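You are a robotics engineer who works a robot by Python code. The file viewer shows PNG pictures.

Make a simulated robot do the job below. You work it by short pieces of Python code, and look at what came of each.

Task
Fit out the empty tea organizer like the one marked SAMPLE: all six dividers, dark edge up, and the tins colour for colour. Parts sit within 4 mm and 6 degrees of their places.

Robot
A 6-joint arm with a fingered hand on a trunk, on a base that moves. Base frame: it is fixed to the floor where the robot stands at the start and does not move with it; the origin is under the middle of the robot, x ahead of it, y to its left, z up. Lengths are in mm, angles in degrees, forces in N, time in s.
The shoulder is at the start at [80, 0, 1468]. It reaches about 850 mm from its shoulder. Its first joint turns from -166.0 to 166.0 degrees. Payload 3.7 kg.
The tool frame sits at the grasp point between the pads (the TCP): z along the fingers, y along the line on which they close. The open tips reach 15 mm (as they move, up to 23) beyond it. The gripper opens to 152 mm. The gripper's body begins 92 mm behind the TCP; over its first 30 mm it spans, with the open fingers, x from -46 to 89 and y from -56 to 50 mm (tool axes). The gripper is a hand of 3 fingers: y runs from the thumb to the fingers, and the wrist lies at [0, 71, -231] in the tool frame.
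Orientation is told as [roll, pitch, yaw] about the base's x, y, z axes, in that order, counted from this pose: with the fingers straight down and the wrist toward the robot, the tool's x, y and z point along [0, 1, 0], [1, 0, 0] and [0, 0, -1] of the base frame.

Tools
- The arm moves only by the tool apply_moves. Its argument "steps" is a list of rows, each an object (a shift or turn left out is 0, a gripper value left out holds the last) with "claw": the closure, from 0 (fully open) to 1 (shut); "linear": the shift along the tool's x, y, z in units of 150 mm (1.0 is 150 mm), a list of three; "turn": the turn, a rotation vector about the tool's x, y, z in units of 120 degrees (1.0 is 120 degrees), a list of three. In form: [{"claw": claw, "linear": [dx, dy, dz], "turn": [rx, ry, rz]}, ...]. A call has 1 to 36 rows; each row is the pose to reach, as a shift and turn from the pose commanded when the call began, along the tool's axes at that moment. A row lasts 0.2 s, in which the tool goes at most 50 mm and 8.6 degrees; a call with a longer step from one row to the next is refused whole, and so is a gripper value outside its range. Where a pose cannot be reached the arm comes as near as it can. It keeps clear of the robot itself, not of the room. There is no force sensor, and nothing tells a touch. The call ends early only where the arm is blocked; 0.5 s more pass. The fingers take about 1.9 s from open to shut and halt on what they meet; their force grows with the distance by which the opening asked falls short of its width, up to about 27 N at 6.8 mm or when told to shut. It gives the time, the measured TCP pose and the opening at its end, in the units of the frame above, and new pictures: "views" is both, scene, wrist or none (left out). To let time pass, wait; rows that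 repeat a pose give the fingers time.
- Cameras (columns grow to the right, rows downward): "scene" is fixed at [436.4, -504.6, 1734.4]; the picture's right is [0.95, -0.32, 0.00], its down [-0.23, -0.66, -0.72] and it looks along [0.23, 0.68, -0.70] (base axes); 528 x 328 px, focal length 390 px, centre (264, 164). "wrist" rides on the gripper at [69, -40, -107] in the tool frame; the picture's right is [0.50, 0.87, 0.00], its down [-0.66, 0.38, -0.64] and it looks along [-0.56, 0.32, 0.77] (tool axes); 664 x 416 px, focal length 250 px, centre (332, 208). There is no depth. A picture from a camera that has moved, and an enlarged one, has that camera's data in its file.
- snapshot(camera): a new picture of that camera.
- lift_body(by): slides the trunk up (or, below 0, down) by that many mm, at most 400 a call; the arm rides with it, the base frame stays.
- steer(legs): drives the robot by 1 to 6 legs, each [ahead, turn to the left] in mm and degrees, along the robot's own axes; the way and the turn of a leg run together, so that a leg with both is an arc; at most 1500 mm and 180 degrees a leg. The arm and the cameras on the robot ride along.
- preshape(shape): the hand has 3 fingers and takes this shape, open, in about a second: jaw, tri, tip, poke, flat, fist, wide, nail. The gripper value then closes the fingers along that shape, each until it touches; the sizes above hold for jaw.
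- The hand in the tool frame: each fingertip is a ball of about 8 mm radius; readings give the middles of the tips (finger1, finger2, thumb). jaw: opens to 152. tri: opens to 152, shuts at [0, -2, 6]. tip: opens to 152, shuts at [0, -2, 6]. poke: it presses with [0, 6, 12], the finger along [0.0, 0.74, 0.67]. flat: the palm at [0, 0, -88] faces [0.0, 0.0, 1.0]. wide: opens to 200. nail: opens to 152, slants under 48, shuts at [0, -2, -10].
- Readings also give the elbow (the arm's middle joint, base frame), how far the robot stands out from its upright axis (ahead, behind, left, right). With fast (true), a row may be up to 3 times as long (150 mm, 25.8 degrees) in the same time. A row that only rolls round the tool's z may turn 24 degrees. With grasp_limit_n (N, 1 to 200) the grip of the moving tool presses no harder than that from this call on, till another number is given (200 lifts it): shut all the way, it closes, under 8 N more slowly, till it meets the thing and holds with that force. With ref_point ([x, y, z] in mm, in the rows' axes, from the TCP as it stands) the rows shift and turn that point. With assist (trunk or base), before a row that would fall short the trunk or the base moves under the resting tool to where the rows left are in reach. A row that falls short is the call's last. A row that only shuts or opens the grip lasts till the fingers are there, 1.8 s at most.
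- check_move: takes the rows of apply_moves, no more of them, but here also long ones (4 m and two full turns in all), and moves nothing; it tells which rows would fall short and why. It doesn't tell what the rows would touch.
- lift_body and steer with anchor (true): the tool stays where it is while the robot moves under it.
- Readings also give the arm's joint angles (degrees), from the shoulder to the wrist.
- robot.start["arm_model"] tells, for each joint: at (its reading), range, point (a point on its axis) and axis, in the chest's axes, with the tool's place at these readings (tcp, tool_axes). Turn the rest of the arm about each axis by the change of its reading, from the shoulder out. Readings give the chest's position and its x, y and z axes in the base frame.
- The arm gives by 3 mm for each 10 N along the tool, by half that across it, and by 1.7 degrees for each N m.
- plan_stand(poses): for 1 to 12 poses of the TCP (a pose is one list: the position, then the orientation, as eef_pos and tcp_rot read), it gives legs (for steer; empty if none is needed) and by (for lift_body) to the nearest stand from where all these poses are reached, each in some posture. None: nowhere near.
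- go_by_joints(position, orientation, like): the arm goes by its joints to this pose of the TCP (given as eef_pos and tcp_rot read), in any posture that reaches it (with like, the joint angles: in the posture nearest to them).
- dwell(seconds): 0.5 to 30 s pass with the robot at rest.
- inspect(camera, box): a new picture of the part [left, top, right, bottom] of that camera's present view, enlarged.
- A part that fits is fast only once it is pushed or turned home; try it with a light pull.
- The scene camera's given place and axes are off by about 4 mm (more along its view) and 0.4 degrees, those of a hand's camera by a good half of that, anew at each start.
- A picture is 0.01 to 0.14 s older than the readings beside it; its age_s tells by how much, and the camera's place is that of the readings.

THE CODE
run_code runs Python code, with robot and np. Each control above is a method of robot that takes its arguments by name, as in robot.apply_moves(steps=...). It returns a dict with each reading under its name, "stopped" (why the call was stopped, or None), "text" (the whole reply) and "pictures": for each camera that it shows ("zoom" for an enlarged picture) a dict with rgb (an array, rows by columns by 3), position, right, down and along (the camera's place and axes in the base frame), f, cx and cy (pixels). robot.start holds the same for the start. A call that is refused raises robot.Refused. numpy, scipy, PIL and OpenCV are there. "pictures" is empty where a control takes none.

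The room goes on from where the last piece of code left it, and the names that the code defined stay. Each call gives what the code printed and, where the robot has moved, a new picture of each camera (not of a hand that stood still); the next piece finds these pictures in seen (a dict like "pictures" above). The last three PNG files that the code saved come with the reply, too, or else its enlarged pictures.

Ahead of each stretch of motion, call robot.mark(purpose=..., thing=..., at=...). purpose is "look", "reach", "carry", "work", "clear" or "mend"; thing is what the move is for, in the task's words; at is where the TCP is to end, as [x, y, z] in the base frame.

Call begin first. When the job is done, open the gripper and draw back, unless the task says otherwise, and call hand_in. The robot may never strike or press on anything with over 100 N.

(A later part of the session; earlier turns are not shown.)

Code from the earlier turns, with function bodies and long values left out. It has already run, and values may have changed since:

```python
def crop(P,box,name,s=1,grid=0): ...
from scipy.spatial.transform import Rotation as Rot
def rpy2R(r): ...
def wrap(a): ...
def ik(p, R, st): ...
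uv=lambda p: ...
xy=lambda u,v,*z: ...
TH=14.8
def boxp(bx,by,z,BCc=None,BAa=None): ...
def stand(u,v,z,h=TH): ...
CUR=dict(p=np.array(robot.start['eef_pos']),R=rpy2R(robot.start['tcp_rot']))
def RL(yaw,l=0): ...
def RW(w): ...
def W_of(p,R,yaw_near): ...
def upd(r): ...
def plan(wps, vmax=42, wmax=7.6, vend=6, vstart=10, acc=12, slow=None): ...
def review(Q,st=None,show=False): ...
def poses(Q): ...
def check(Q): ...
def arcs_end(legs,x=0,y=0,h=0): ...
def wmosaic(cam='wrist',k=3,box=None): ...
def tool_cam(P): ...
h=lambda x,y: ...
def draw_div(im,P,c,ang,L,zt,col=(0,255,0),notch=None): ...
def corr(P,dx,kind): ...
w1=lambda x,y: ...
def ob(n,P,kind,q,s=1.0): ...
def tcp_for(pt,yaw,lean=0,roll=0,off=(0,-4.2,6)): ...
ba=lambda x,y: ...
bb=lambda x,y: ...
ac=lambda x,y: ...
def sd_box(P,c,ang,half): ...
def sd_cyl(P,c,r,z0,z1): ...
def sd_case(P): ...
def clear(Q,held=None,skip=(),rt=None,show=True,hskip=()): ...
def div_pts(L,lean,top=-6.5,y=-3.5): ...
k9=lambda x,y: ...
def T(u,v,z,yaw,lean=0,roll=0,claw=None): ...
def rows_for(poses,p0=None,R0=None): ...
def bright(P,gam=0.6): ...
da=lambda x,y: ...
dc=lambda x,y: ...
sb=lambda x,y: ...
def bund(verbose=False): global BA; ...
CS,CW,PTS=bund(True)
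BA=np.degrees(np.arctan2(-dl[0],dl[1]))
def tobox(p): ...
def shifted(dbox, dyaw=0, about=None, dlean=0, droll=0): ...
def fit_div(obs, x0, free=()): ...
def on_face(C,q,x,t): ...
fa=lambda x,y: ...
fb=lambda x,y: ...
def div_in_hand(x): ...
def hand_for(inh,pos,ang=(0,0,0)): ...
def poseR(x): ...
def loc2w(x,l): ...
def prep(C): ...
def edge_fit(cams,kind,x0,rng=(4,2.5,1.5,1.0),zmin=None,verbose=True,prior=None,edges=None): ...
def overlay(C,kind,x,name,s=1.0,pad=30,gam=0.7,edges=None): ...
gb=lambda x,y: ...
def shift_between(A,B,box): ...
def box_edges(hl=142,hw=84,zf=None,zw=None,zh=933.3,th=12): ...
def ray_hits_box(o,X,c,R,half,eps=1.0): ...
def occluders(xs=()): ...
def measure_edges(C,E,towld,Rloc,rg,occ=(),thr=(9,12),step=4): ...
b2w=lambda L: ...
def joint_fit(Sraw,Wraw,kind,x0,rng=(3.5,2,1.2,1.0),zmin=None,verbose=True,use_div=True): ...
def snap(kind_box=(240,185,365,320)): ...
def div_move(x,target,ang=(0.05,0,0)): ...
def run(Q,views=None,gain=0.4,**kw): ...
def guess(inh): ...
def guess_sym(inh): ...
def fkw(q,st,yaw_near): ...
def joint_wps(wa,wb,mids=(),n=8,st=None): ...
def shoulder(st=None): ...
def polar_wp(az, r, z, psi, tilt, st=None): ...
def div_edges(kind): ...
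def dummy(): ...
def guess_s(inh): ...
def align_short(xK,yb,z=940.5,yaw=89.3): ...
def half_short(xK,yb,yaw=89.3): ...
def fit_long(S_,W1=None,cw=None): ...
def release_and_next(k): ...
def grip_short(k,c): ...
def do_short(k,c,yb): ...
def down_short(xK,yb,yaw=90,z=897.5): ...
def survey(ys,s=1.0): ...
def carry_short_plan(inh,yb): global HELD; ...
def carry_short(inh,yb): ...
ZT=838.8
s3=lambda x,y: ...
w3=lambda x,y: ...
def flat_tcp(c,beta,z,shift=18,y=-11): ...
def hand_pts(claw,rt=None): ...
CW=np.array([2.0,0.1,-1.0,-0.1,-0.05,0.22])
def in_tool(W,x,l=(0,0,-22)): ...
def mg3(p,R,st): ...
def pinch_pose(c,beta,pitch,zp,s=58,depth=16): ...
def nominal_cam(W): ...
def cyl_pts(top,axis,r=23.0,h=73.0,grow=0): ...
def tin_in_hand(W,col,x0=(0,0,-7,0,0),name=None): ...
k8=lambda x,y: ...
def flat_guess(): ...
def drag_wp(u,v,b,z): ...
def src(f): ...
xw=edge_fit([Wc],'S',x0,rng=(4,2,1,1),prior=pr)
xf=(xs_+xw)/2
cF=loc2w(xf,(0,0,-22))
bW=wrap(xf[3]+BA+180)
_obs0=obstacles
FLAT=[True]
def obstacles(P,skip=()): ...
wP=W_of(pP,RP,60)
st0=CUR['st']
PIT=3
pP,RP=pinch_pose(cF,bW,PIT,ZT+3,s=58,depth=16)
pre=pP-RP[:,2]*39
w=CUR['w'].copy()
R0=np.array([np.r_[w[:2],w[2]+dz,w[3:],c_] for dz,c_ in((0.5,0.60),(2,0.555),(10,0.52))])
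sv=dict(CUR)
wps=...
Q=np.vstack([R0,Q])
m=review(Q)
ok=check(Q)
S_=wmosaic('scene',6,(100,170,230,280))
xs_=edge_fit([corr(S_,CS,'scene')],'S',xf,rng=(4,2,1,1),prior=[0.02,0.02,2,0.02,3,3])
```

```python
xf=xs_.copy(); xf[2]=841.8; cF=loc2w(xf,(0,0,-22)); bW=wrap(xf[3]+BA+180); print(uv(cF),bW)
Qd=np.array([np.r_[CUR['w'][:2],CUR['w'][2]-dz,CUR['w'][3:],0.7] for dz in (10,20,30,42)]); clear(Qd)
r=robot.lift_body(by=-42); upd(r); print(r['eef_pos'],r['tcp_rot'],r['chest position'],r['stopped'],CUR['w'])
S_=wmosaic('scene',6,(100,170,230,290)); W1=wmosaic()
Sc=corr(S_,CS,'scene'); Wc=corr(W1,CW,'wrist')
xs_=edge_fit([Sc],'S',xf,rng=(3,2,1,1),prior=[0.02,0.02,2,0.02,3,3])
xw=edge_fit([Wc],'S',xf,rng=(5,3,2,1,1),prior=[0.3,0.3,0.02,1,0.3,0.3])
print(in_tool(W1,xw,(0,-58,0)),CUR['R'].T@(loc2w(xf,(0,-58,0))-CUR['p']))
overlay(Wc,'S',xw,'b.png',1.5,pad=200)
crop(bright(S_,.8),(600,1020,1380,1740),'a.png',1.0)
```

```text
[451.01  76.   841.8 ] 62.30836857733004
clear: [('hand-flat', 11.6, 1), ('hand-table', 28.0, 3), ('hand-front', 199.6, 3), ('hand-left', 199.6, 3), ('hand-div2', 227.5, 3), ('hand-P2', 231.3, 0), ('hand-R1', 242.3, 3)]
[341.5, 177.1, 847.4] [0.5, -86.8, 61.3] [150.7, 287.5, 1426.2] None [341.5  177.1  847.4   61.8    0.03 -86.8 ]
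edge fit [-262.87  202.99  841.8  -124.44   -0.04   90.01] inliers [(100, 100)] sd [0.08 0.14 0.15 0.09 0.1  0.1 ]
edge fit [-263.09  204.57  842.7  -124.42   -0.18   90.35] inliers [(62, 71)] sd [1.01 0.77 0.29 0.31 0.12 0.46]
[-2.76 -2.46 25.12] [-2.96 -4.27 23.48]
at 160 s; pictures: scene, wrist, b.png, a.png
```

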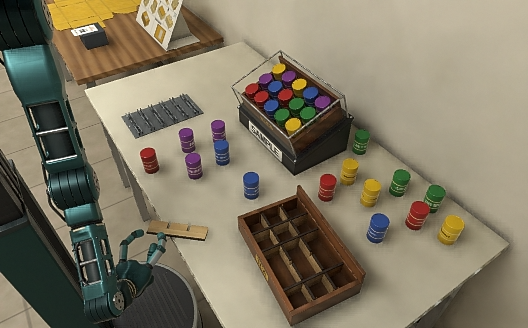

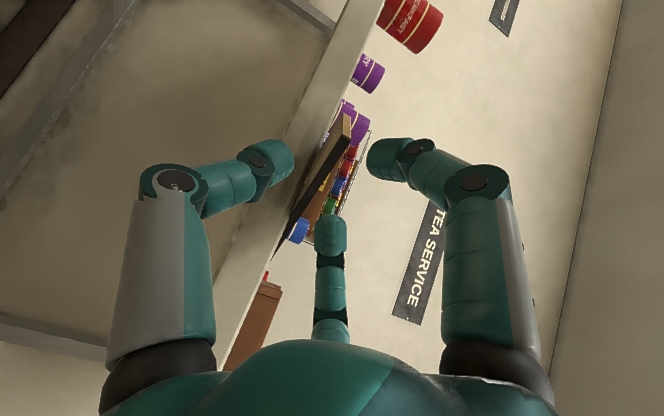

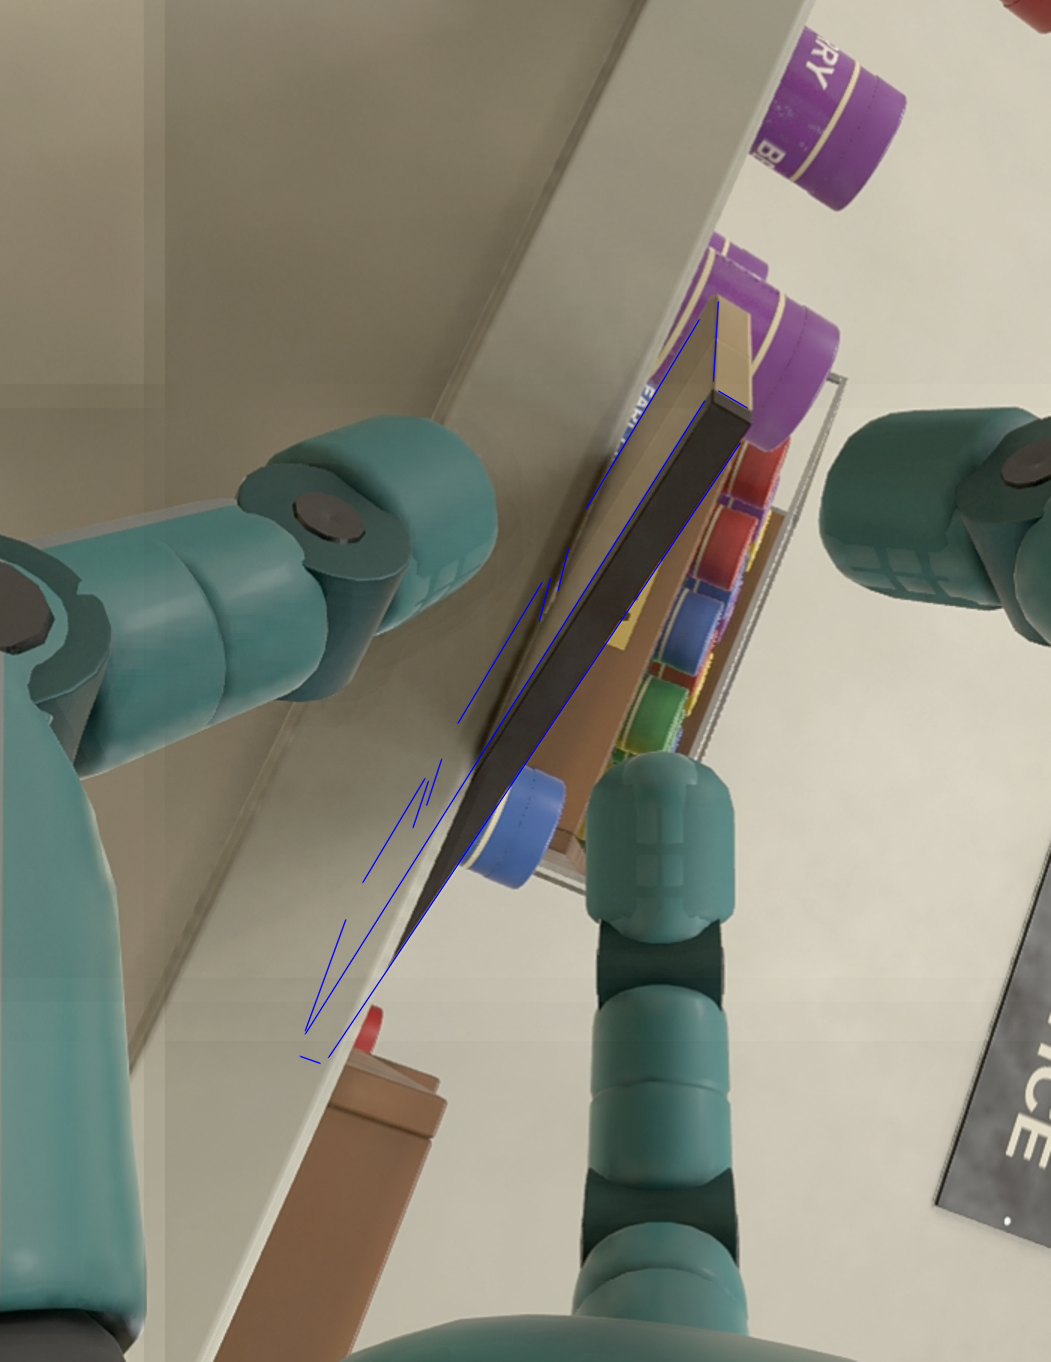

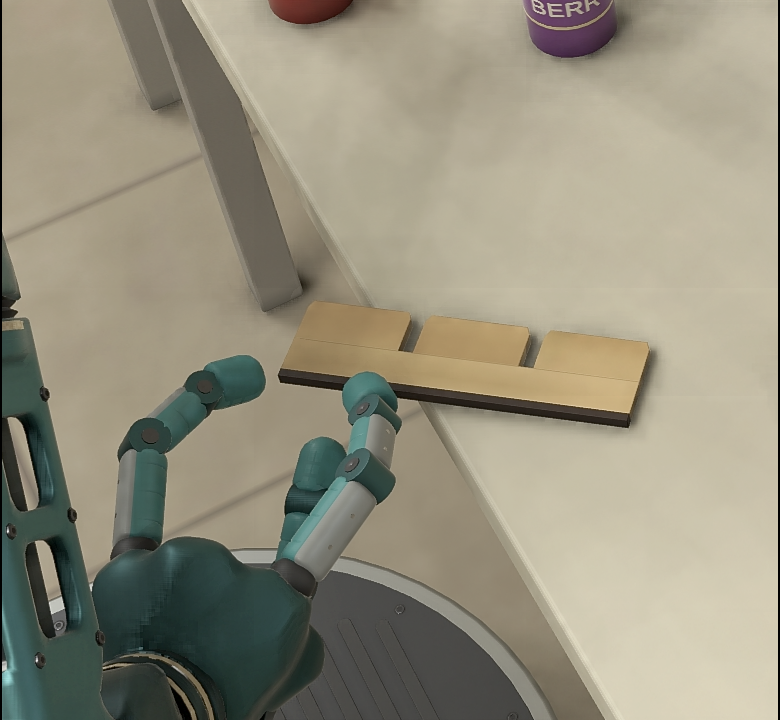

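```python
d=CUR['R']@np.array([-2.6,0.9,33.5]); w=CUR['w'].copy()
tgt=[*(w[:3]+d),bW,0,-87,0.72]
Q=plan([tgt],vmax=12,wmax=2,vstart=5,vend=3,acc=3); review(Q); clear(Q); assert check(Q)
robot.mark(purpose='mend',thing='fallen short divider',at=[float(x) for x in tgt[:3]])
r=run(Q,gain=0)
W1=wmosaic(); Wc=corr(W1,CW,'wrist')
xw=edge_fit([Wc],'S',xf,rng=(4,2,1,1),prior=[0.3,0.3,0.02,1,0.3,0.3])
print(in_tool(W1,xw,(0,-58,0)),CUR['R'].T@(loc2w(xf,(0,-58,0))-CUR['p']))
overlay(Wc,'S',xw,'b.png',1.0,pad=200)
```

```text
rows 5 min margin 13.8 at 0 min j2 11.2
clear: [('hand-flat', 7.0, 4), ('hand-table', 13.3, 4), ('hand-front', 185.0, 4), ('hand-left', 185.0, 4), ('hand-P2', 196.4, 4), ('hand-R1', 210.2, 4), ('hand-div2', 216.7, 4)]
check: every row is in reach
t 161.2 pos [360.3, 203.7, 846.5] err [ 0.7 -1.7  0.1 -0.3  0.2 -0.2] w 42.5 q [ 100.   12.    0.   46.   24.  -99. -152.] zc 1426.2 stopped None
edge fit [-262.67  203.94  842.12 -124.45   -0.21   90.53] inliers [(61, 68)] sd [0.91 0.62 0.33 0.29 0.14 0.4 ]
[ 0.68 -4.5  -9.8 ] [ -0.27  -5.14 -10.04]
at 161 s; pictures: scene, wrist, b.png
```

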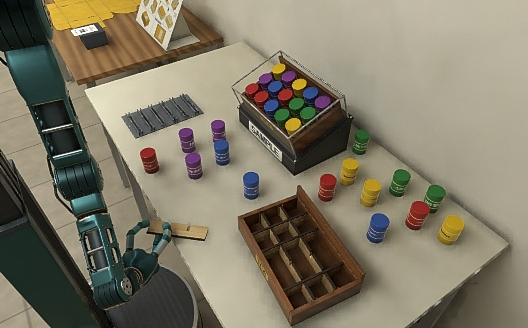

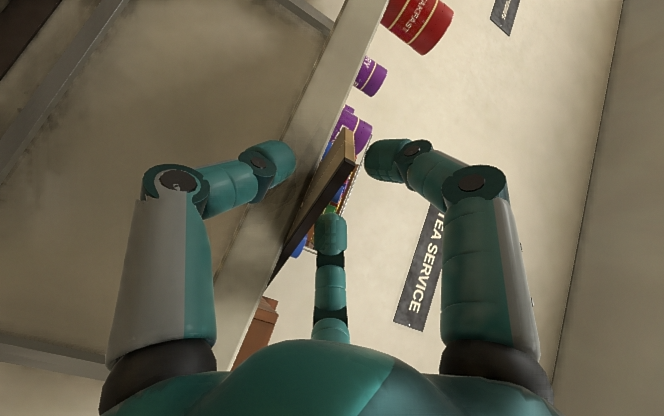

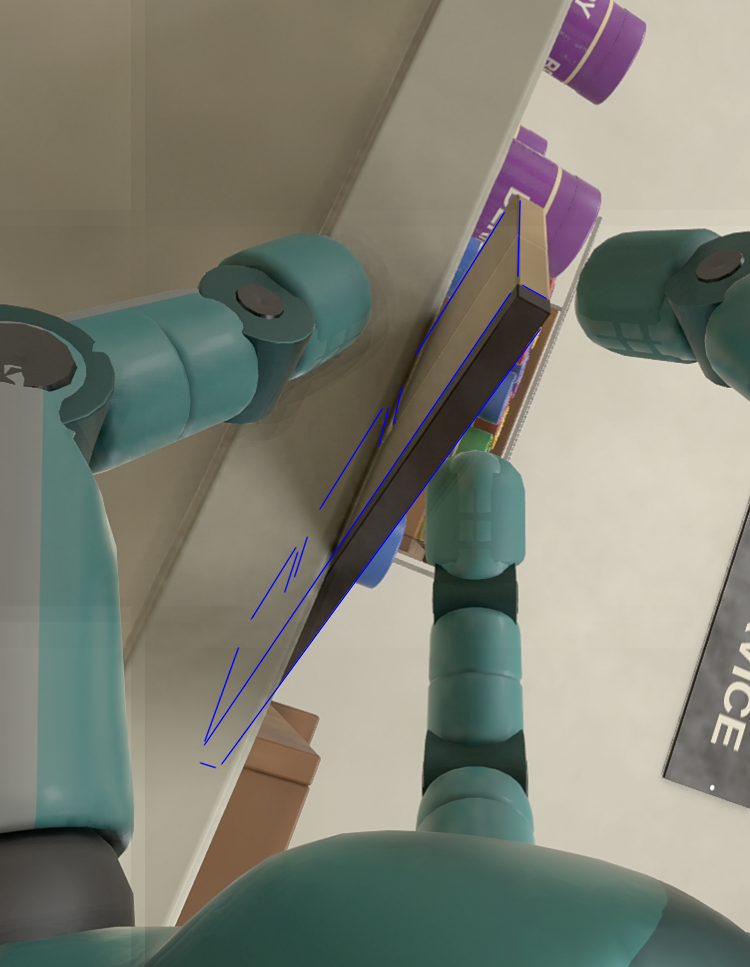

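```python
r=robot.apply_moves(steps=[dict(claw=0.82),dict(claw=1.0)]); CUR['claw']=1.0; print(r['gripper_width'],r['fingertips'],r['clock'],r['eef_pos'],r['tcp_rot'])
S_=wmosaic('scene',6,(100,170,230,290)); W1=wmosaic()
Sc=corr(S_,CS,'scene'); Wc=corr(W1,CW,'wrist')
xs_=edge_fit([Sc],'S',xf,rng=(4,2,1,1),prior=[0.02,0.02,.5,0.02,.5,.5])
xw=edge_fit([Wc],'S',xf,rng=(4,2,1,1),prior=[0.3,0.3,0.02,1,0.1,0.1])
print(in_tool(W1,xw,(0,-58,0)),div_in_hand(xw))
overlay(Wc,'S',xw,'b.png',1.0,pad=200); overlay(Sc,'S',xs_,'a.png',2,pad=80)
```

```text
18.4 [[8.1, 5.3, 1.6], [-0.8, 1.7, 3.5], [-0.5, -17.2, 3.8]] 164.0 [359.0, 204.2, 848.2] [2.4, -87.9, 59.6]
edge fit [-265.11  202.56  841.71 -125.17    2.37   93.76] inliers [(89, 97)] sd [0.16 0.48 0.64 0.25 0.37 0.4 ]
edge fit [-262.98  208.72  843.61 -124.48    5.4    94.25] inliers [(73, 81)] sd [1.01 1.6  0.24 0.3  0.08 0.23]
[ 1.88 -9.64 -5.11] (array([-54.95,  -3.11,  -5.48]), array([[-0.09, -1.  , -0.01],
       [-0.99,  0.09, -0.13],
       [ 0.13, -0.01, -0.99]]))
at 164 s; pictures: scene, wrist, b.png, a.png
```

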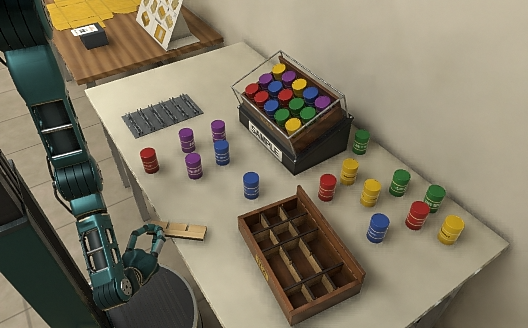

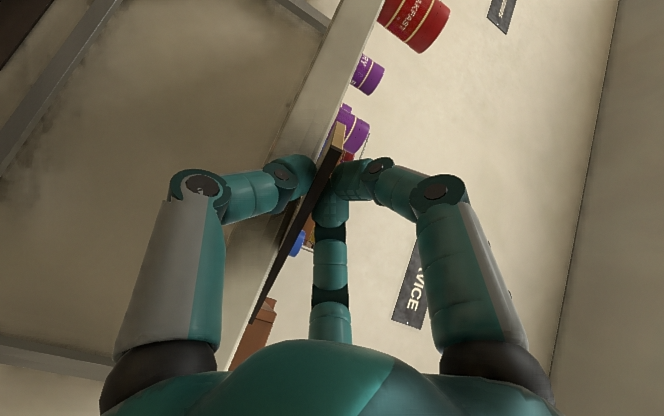

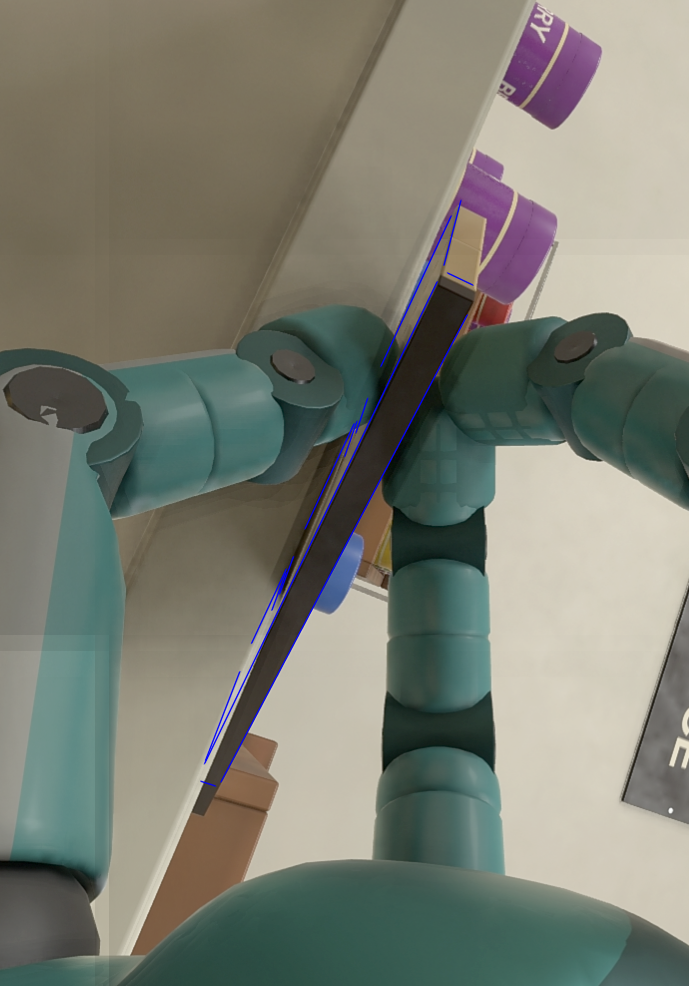

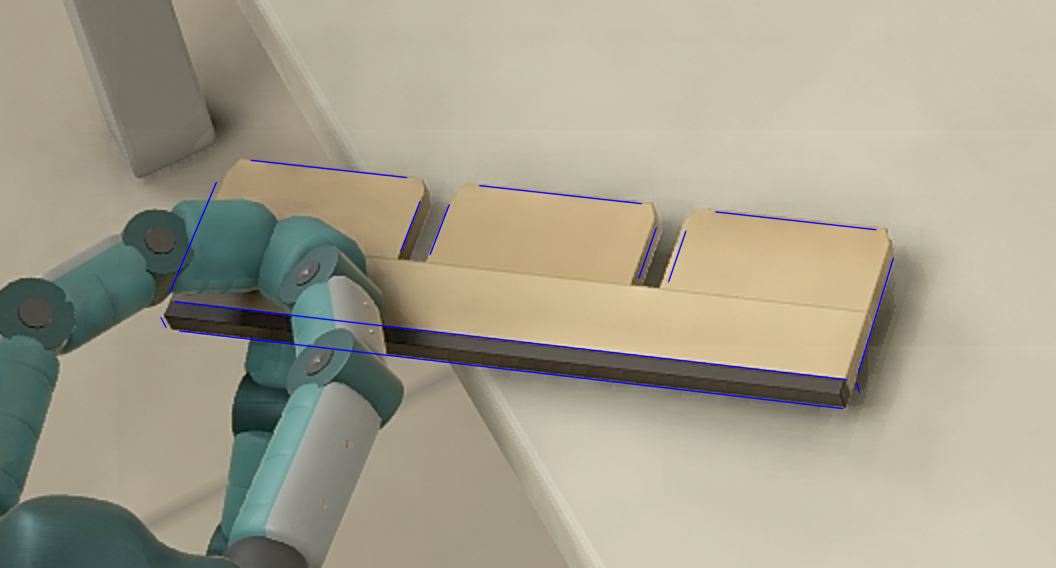

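```python
sv_=(CUR['p'].copy(),CUR['R'].copy())
Rm=rpy2R(r['tcp_rot']); print('deflection',np.degrees(Rot.from_matrix(CUR['R'].T@Rm).as_rotvec()),CUR['R'].T@(np.array(r['eef_pos'])-CUR['p']))
for init in ([-265,201,843,-124.5,5,94],[-264,203,843,-124.5,5,94],[-265,199,843,-125,5,90]):
    x_=edge_fit([Sc,Wc],'S',init,rng=(3,2,1,1),prior=[0.02,0.02,0.02,.02,0.02,0.02])
    x2=edge_fit([Wc],'S',init,rng=(3,2,1,1),prior=[0.05,0.05,0.02,.02,0.02,0.02])
    print(in_tool(W1,x2,(0,-58,0)))
overlay(Wc,'S',x2,'b.png',1.5,pad=200)
```

```text
deflection [-0.9  -0.31  0.1 ] [-0.    1.7  -1.44]
edge fit [-266.04  202.75  842.47 -126.85    4.96   95.16] inliers [(93, 101), (87, 99)] sd [0.09 0.09 0.07 0.07 0.07 0.23]
edge fit [-260.42  203.88  843.61 -127.2     4.91   95.92] inliers [(83, 105)] sd [2.68 1.39 0.5  1.08 0.18 0.23]
[-2.99 -9.13 -4.9 ]
edge fit [-265.92  202.67  842.49 -126.83    4.97   95.9 ] inliers [(92, 99), (87, 106)] sd [0.11 0.1  0.07 0.07 0.07 0.21]
edge fit [-262.77  205.88  843.41 -128.39    4.71   95.93] inliers [(88, 108)] sd [1.88 0.78 0.43 0.87 0.16 0.21]
[ 0.04 -9.08 -3.4 ]
edge fit [-266.18  202.52  842.83 -127.12    5.43   94.42] inliers [(100, 102), (62, 98)] sd [0.12 0.11 0.12 0.09 0.11 0.31]
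edge fit [-240.53  194.64  846.47 -123.01    5.78   94.52] inliers [(90, 104)] sd [4.05 1.47 0.71 0.94 0.16 0.27]
[-24.66  -7.12  -5.42]
at 164 s; pictures: b.png
```

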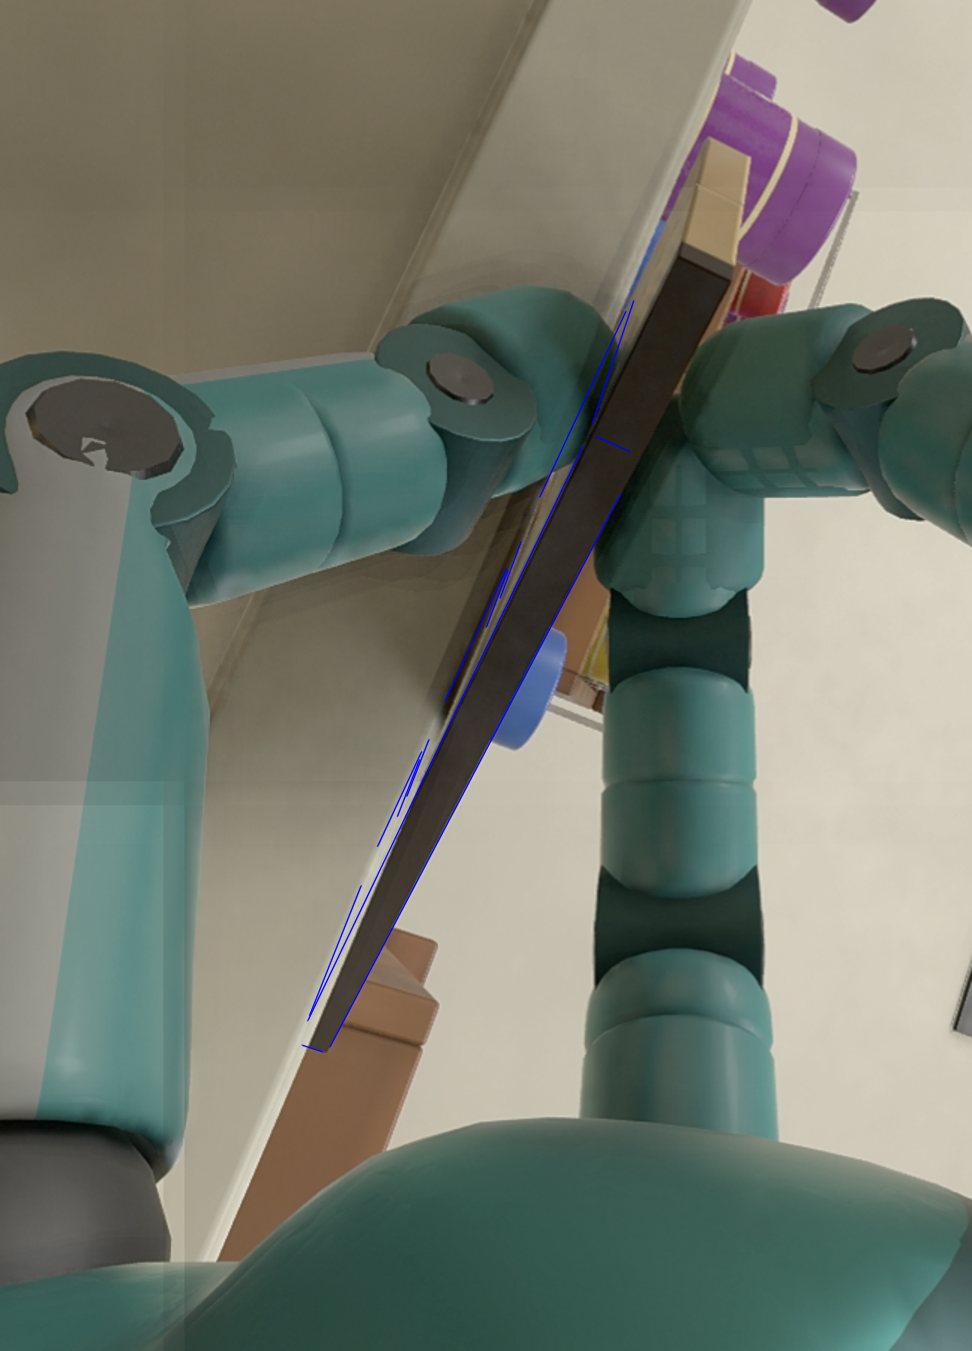

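```python
robot.mark(purpose='mend',thing='fallen short divider',at=[float(x) for x in CUR['p']])
r=robot.apply_moves(steps=[dict(claw=0.90),dict(claw=0.78)]); CUR['claw']=0.78; print(r['gripper_width'],r['fingertips'],r['clock'],r['eef_pos'],r['tcp_rot'],CUR['p'])
S_=wmosaic('scene',6,(100,170,230,290)); W1=wmosaic()
Sc=corr(S_,CS,'scene'); Wc=corr(W1,CW,'wrist')
xs_=edge_fit([Sc],'S',[-266,202.7,841.8,-126.8,0,90],rng=(5,3,2,1,1),prior=[0.02,0.02,2,0.02,3,3])
xw=edge_fit([Wc],'S',xs_,rng=(4,2,1,1),prior=[0.3,0.3,0.02,1,0.3,0.3])
print(in_tool(W1,xw,(0,-58,0)),div_in_hand(xw),uv(loc2w(xs_,(0,0,-22))))
overlay(Wc,'S',xw,'b.png',1.0,pad=200); overlay(Sc,'S',xs_,'a.png',2,pad=80)
```

```text
34.6 [[21.6, 12.0, 5.7], [-22.0, 13.5, 6.4], [-0.3, -25.1, 5.7]] 165.4 [360.3, 205.2, 846.0] [3.2, -87.2, 58.9] [359.62 205.39 846.43]
edge fit [-261.25  201.85  841.8  -128.04   -0.01   90.  ] inliers [(67, 68)] sd [0.19 0.19 0.15 0.1  0.1  0.1 ]
edge fit [-261.57  203.11  841.39 -128.03   -0.16   92.42] inliers [(51, 62)] sd [1.15 0.78 0.39 0.3  0.14 0.45]
[-1.64 -4.26 -5.47] (array([-59.28,  -5.52,  -9.18]), array([[ 0.  , -1.  ,  0.06],
       [-1.  , -0.01, -0.09],
       [ 0.09, -0.06, -0.99]])) [453.44  73.68 841.8 ]
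at 165 s; pictures: scene, wrist, b.png, a.png
```

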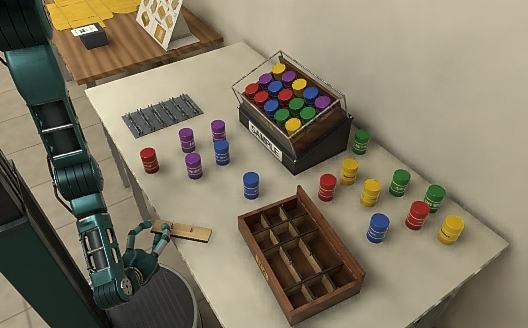

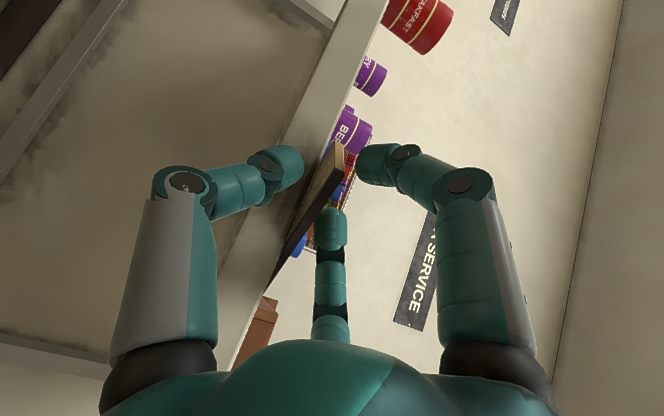

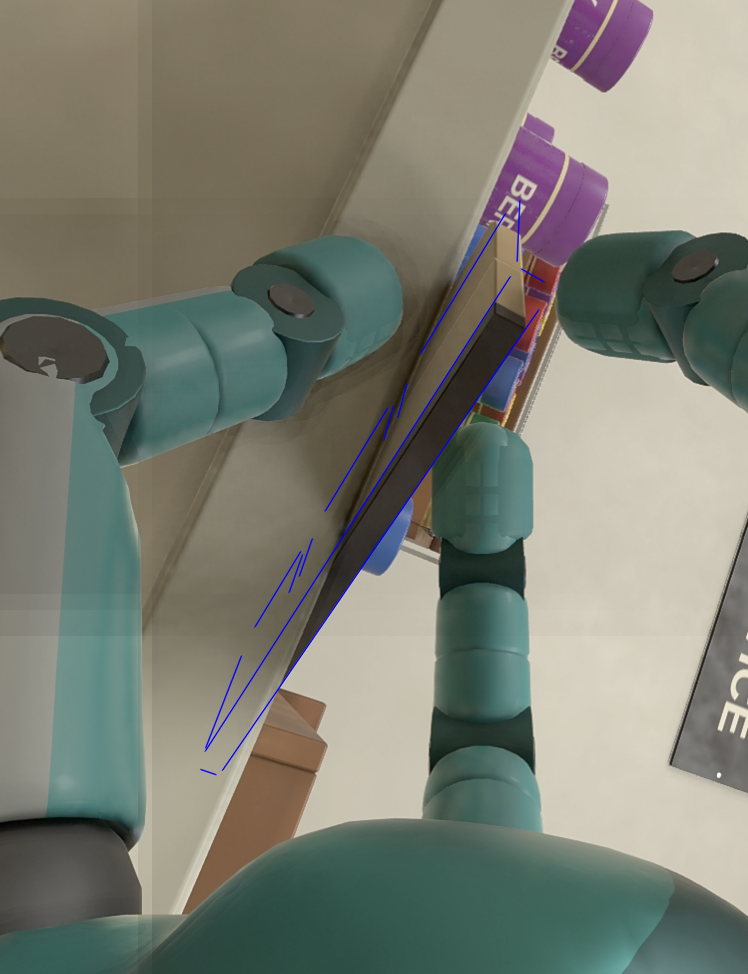

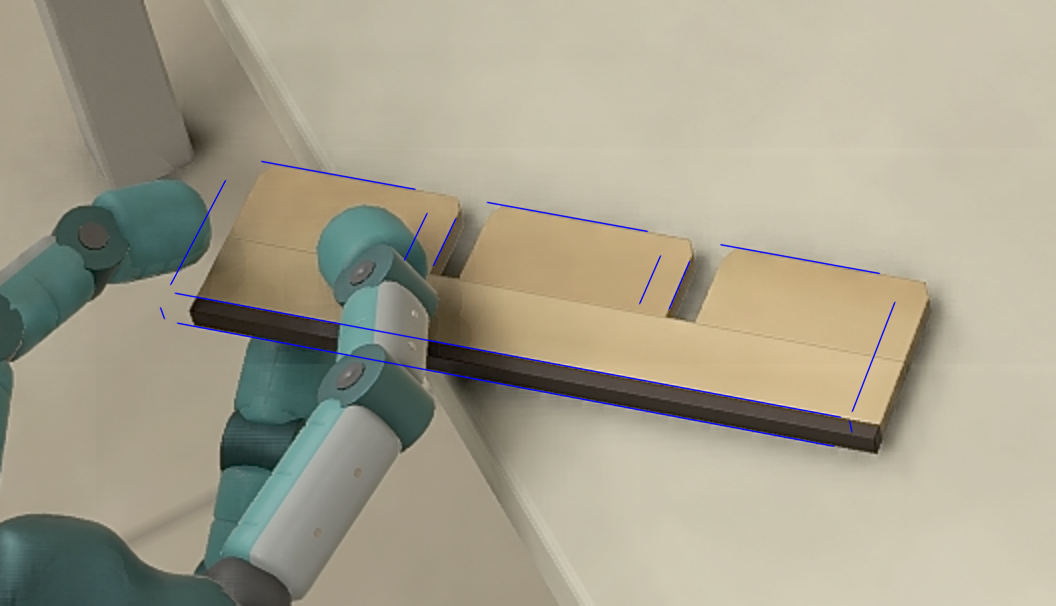

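```python
x_=xs_.copy(); x_[:3]+=poseR(xs_)@np.array([0,7.2,0])
xs_=edge_fit([Sc],'S',x_,rng=(2,1,1),prior=[0.02,0.02,2,0.02,3,3])
xw=edge_fit([Wc],'S',xs_,rng=(2,1,1),prior=[0.3,0.3,0.02,1,0.3,0.3])
print(in_tool(W1,xw,(0,-58,0)),uv(loc2w(xs_,(0,0,-22))))
xf=xs_.copy(); xf[2]=841.8; cF=loc2w(xf,(0,0,-22)); bW=wrap(xf[3]+BA+180); print(uv(cF),bW)
for s_,dp in ((58,19),(60,19),(62,19),(62,18)):
    p,R=pinch_pose(cF,bW,3,ZT+3,s=s_,depth=dp); w_=np.r_[W_of(p,R,60),0.78]
    print(s_,dp,CUR['R'].T@(p-CUR['p']),uv(p+R@np.array([0,-20,6])));clear(np.array([w_]))
overlay(Wc,'S',xw,'b.png',1.0,pad=200)
```

```text
edge fit [-255.6   197.44  841.79 -128.07   -0.     90.01] inliers [(92, 92)] sd [0.08 0.14 0.15 0.09 0.09 0.1 ]
edge fit [-255.38  198.95  841.59 -128.1    -0.14   91.78] inliers [(51, 59)] sd [1.07 0.63 0.36 0.3  0.15 0.61]
[-9.1  -4.06 -5.29] [458.44  68.51 841.8 ]
[458.44  68.51 841.8 ] 58.693543842806605
58 19 [-10.37   0.2    6.1 ] [415.47 107.65 826.02]
clear: [('hand-table', 3.0, 0), ('hand-flat', 4.6, 0), ('hand-front', 177.4, 0), ('hand-left', 177.4, 0), ('hand-P2', 191.3, 0), ('hand-R1', 208.4, 0), ('hand-div2', 209.6, 0)]
60 19 [-8.37  0.21  6.22] [414.08 109.09 826.02]
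clear: [('hand-table', 4.4, 0), ('hand-flat', 4.6, 0), ('hand-front', 179.3, 0), ('hand-left', 179.3, 0), ('hand-P2', 191.3, 0), ('hand-R1', 207.5, 0), ('hand-div2', 211.5, 0)]
62 19 [-6.38  0.21  6.35] [412.7  110.53 826.02]
clear: [('hand-flat', 4.6, 0), ('hand-table', 5.8, 0), ('hand-front', 181.1, 0), ('hand-left', 181.1, 0), ('hand-P2', 191.3, 0), ('hand-R1', 206.7, 0), ('hand-div2', 213.5, 0)]
62 18 [-6.32  0.16  5.35] [411.98 109.84 826.02]
clear: [('hand-flat', 4.6, 0), ('hand-table', 6.5, 0), ('hand-front', 181.5, 0), ('hand-left', 181.5, 0), ('hand-P2', 192.3, 0), ('hand-R1', 207.6, 0), ('hand-div2', 213.7, 0)]
at 165 s; pictures: b.png
```

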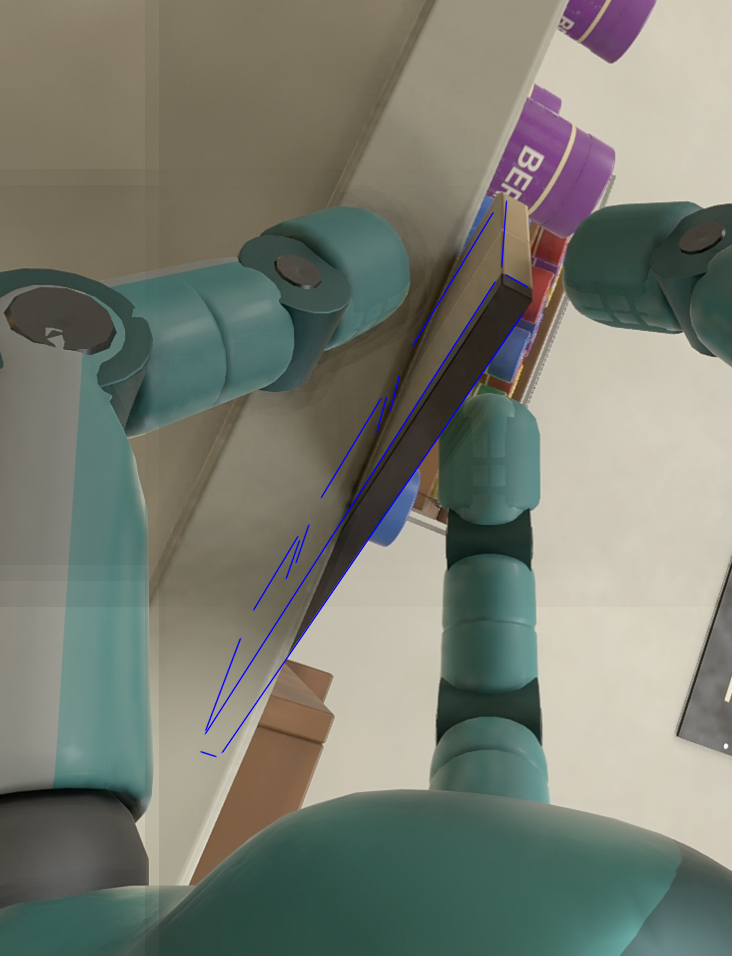

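```python
p,R=pinch_pose(cF,bW,3,ZT+3+1.5,s=60,depth=18.5); tgt=[*W_of(p,R,60),0.80]
Q=plan([tgt],vmax=6,wmax=1.5,vstart=4,vend=3,acc=2); review(Q); clear(Q); assert check(Q)
robot.mark(purpose='mend',thing='fallen short divider',at=[float(x) for x in tgt[:3]])
r=run(Q,gain=0); print(r['fingertips'])
W1=wmosaic(); Wc=corr(W1,CW,'wrist')
xw=edge_fit([Wc],'S',xf,rng=(3,2,1,1),prior=[0.3,0.3,0.02,1,0.3,0.3]); it=in_tool(W1,xw,(0,-60,0)); print(it)
assert abs(it[0])<3.5 and -9<it[1]<-3 and it[2]<-9
r=robot.apply_moves(steps=[dict(claw=0.85),dict(claw=0.89)]); CUR['claw']=0.89; print(r['gripper_width'],r['fingertips'],r['clock'],r['eef_pos'],r['tcp_rot'])
W1=wmosaic(); crop(W1,(600,200,1400,1000),'b.png',1)
```

```text
rows 3 min margin 15.8 at 1 min j2 9.0
clear: [('hand-table', 4.7, 2), ('hand-flat', 4.7, 0), ('hand-front', 180.2, 2), ('hand-left', 180.2, 2), ('hand-P2', 191.8, 2), ('hand-R1', 208.6, 2), ('hand-div2', 212.3, 2)]
check: every row is in reach
t 166.5 pos [370.7, 205.2, 848.2] err [ 1.  -1.4  0.4 -0.4  0.1 -0.3] w 30.6 q [ 100.   10.    0.   49.   26.  -99. -149.] zc 1426.2 stopped None
[[19.9, 11.6, 6.2], [-21.1, 12.8, 5.6], [-0.2, -23.3, 5.9]]
edge fit [-255.26  198.33  841.31 -128.11   -0.15   91.33] inliers [(43, 59)] sd [1.29 0.71 0.45 0.31 0.16 0.43]
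[  1.11  -5.09 -11.25]
20.7 [[5.8, 2.8, 1.4], [-5.8, 4.1, 1.3], [0.2, -14.0, 3.2]] 167.8 [370.0, 204.6, 848.1] [2.6, -87.5, 56.0]
at 168 s; pictures: scene, wrist, b.png
```

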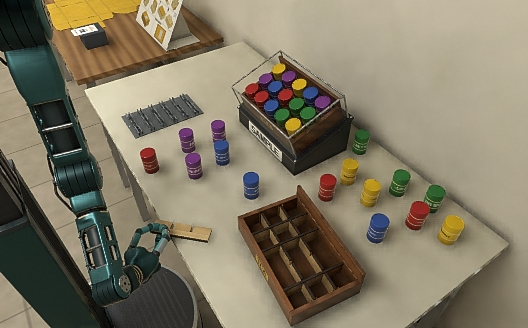

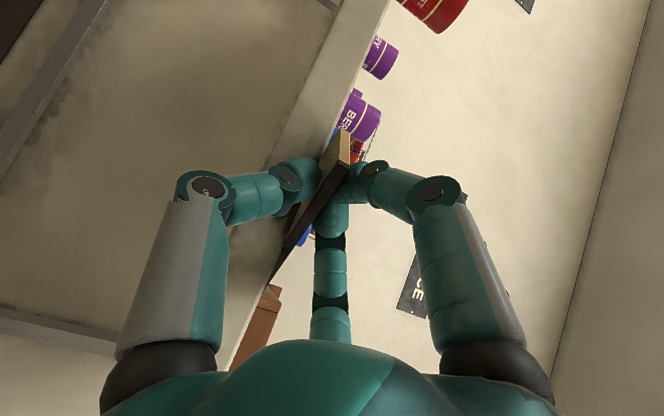

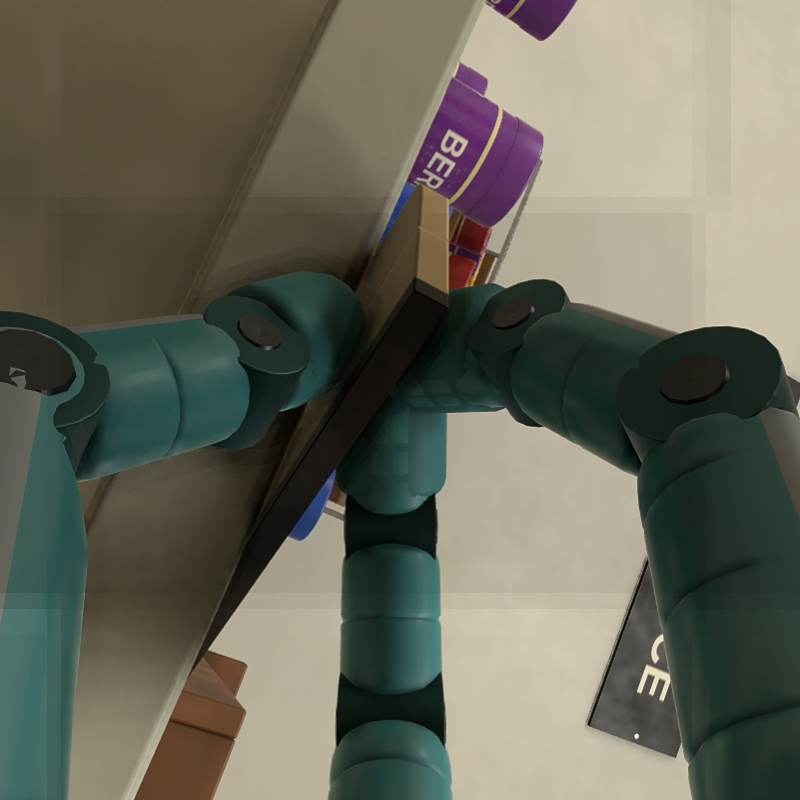

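```python
w=CUR['w'].copy()
Q=plan([[w[0],w[1],w[2]+12,*w[3:]],[w[0]+3,w[1]+3,w[2]+36,w[3],0,-85]],vmax=12,wmax=2,vstart=4,vend=5,acc=3); review(Q); assert check(Q)
robot.mark(purpose='carry',thing='short divider',at=[float(x) for x in boxp(-60,-24,895)])
r=run(Q,gain=0); print(r['fingertips'])
S_=wmosaic('scene',6,(100,160,230,280)); W1=wmosaic()
Sc=corr(S_,CS,'scene'); Wc=corr(W1,CW,'wrist')
inh=(np.array([-59,-5.2,-11.]),np.array([[0,-1,0],[-1,0,-.052],[.052,0,-1.]])); inh=(inh[0],Rot.from_matrix(inh[1]).as_matrix())
x_=edge_fit([Sc,Wc],'S',guess(inh),rng=(4,3,2,1,1),prior=[0.05]*6); print(guess(inh)); inh=div_in_hand(x_); print(inh)
overlay(Wc,'S',x_,'b.png',1.0,pad=200); overlay(Sc,'S',x_,'a.png',2,pad=80)
```

```text
rows 5 min margin 6.0 at 4 min j2 2.6
check: every row is in reach
t 169.3 pos [372.1, 208.3, 882.5] err [-0.6 -1.3 -1.3 -0.3 -0.1 -0. ] w 19.0 q [  99.    3.    0.   69.   27. -109. -143.] zc 1426.2 stopped None
[[6.3, 4.3, 1.7], [-6.2, 3.9, 1.5], [0.0, -14.2, 3.9]]
edge fit [-251.65  202.7   875.87 -126.42    0.4    89.09] inliers [(90, 90), (98, 108)] sd [0.11 0.1  0.05 0.08 0.05 0.14]
[-252.24  201.72  879.59 -128.07    0.     87.98]
(array([-58.85,  -8.81,  -9.54]), array([[-0.01, -1.  , -0.03],
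       [-1.  ,  0.01, -0.07],
       [ 0.07,  0.03, -1.  ]]))
at 169 s; pictures: scene, wrist, b.png, a.png
```

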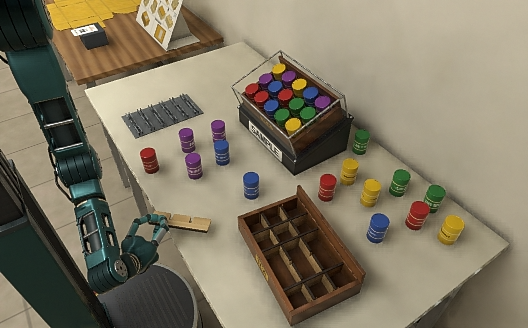

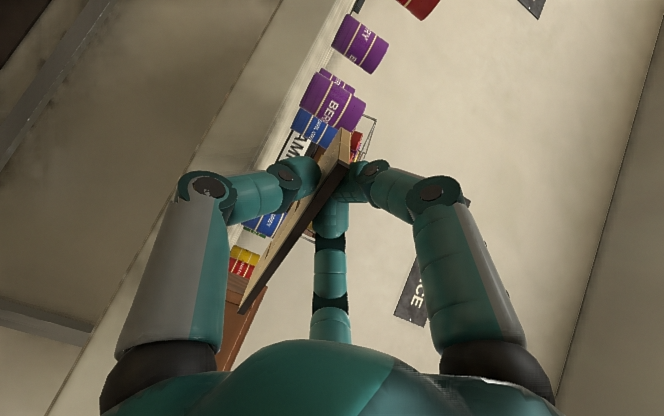

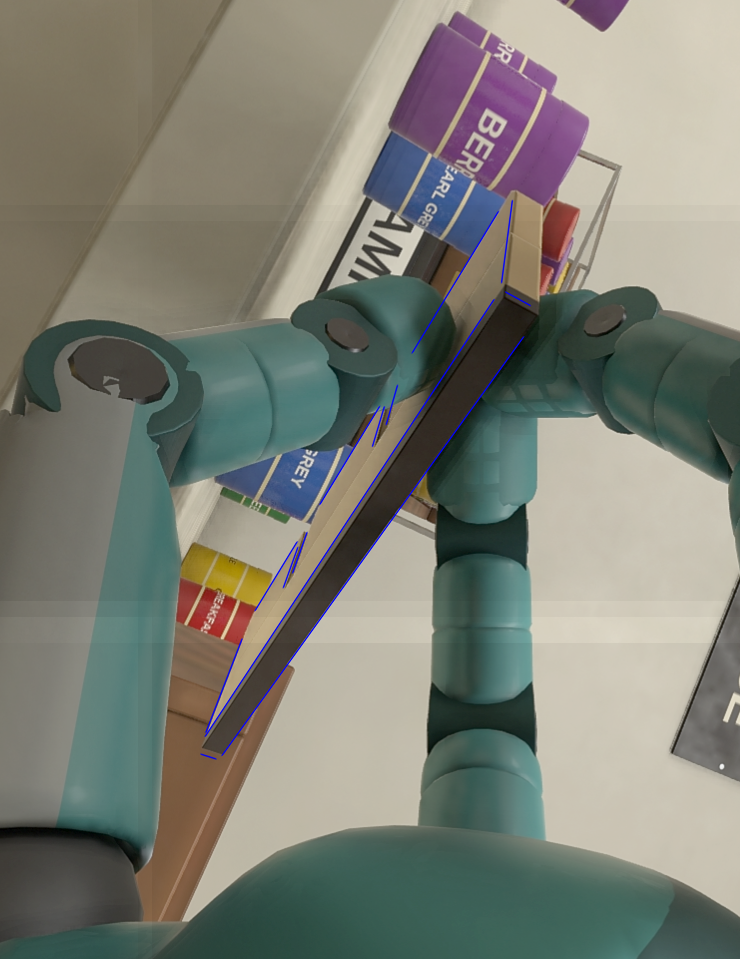

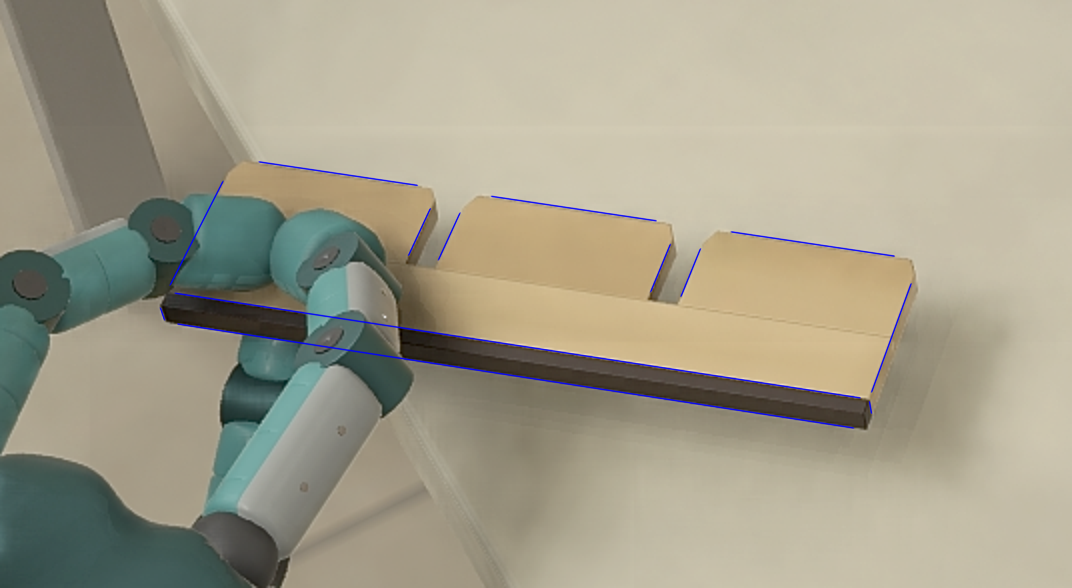

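```python
FLAT[0]=False
Ld=np.array([[t,s,z] for t in(-3,3) for s in np.linspace(-83,83,18) for z in (0,-22,-44)]); held=inh[0]+Ld@inh[1].T
wH=hand_for(inh,(-9,-29.4,953),(-90,0,0)); print(wH,uv(wH[:3]))
w=CUR['w'].copy(); print(uv(w[:3]))
wps=[[*xy(450,85),905,62,0,-66],[*xy(505,10),935,72,0,-36],[*xy(560,-110),952,88,wH[4],-10],list(wH)]
Q=plan(wps,vmax=32,wmax=6,vstart=6,vend=5,acc=7); m=review(Q,show=True); clear(Q,held); check(Q)
```

```text
[626.85 -30.08 941.17  96.34  -1.64   4.09] [ 598.36 -189.18  941.17]
[413.83 107.45 883.81]
[417.12 106.14 885.79] [ 58.9    0.   -83.29] [  97.4     1.84    0.     72.77   26.43 -109.22 -141.25] 5.8
[422.74 103.47 889.17] [ 59.31   0.   -80.33] [  95.32    0.62    0.     77.6    25.88 -109.49 -138.69] 5.5
[430.65  98.89 893.91] [ 59.98   0.   -76.15] [  92.21   -0.6     0.     83.57   24.75 -109.69 -135.23] 5.3
[440.81  91.91 899.86] [ 60.98   0.   -70.77] [  87.93   -1.45    0.     90.02   22.7  -109.82 -131.07] 5.2
[451.82  83.52 906.02] [ 62.22   0.   -65.04] [  83.09   -1.64    0.     95.66   19.81 -109.98 -127.  ] 5.0
[462.41  73.27 912.11] [ 63.66   0.   -59.35] [  78.23   -0.99    0.     99.95   16.23 -110.33 -123.63] 4.7
[472.46  60.86 918.13] [ 65.32   0.   -53.73] [  73.54    0.42    0.    102.94   12.05 -110.86 -121.19] 4.1
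[482.28  46.64 923.9 ] [ 67.18   0.   -48.16] [  69.12    2.41    0.    104.75    7.42 -111.36 -119.73] 3.6
[492.19  30.94 929.25] [ 69.23   0.   -42.67] [  64.98    4.78    0.    105.48    2.49 -111.57 -119.21] 3.4
[502.49  14.05 934.01] [ 71.46   0.   -37.24] [  61.15    7.37    0.    105.22   -2.59 -111.25 -119.47] 3.8
[513.08  -4.48 938.35] [ 73.98  -0.1  -31.95] [  57.78   10.09    0.    104.07   -7.54 -110.15 -120.5 ] 4.9
[523.22 -25.63 942.78] [ 76.92  -0.45 -26.89] [  55.2    12.87    0.    102.2   -11.93 -108.06 -122.38] 6.9
[533.25 -48.69 946.82] [ 80.11  -0.9  -21.99] [  53.24   15.55    0.     99.78  -15.76 -104.98 -124.58] 10.0
[543.58 -73.11 949.98] [ 83.39  -1.33 -17.14] [  51.69   18.09    0.     96.82  -19.14 -100.95 -126.69] 14.0
[554.63 -98.43 951.78] [ 86.61  -1.61 -12.25] [  50.36   20.5     0.     93.24  -22.31  -96.06 -128.34] 18.9
[ 566.85 -124.48  951.47] [89.66 -1.64 -7.24] [  49.12   22.85    0.     88.75  -25.55  -90.27 -129.2 ] 24.7
[ 578.93 -149.52  948.61] [92.36 -1.64 -2.7 ] [  48.26   25.04    0.     83.58  -28.43  -83.97 -129.2 ] 31.0
[ 588.31 -168.72  945.31] [94.32 -1.64  0.63] [  47.79   26.76    0.     79.09  -30.62  -78.76 -128.69] 36.2
[ 594.78 -181.91  942.69] [95.63 -1.64  2.87] [  47.55   27.99    0.     75.74  -32.2   -75.02 -128.05] 40.0
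[ 598.36 -189.18  941.17] [96.34 -1.64  4.09] [  47.44   28.7     0.     73.8   -33.11  -72.91 -127.6 ] 42.1
rows 20 min margin 3.4 at 8 min j2 -1.6
clear: [('held-left', -4.0, 7), ('held-front', -3.1, 7), ('held-hiback', 12.5, 19), ('held-div0', 14.3, 11), ('held-back', 15.8, 19), ('held-div2', 15.8, 11), ('held-div1', 17.2, 19)]
check: every row is in reach
at 169 s; pictures: scene, wrist
```

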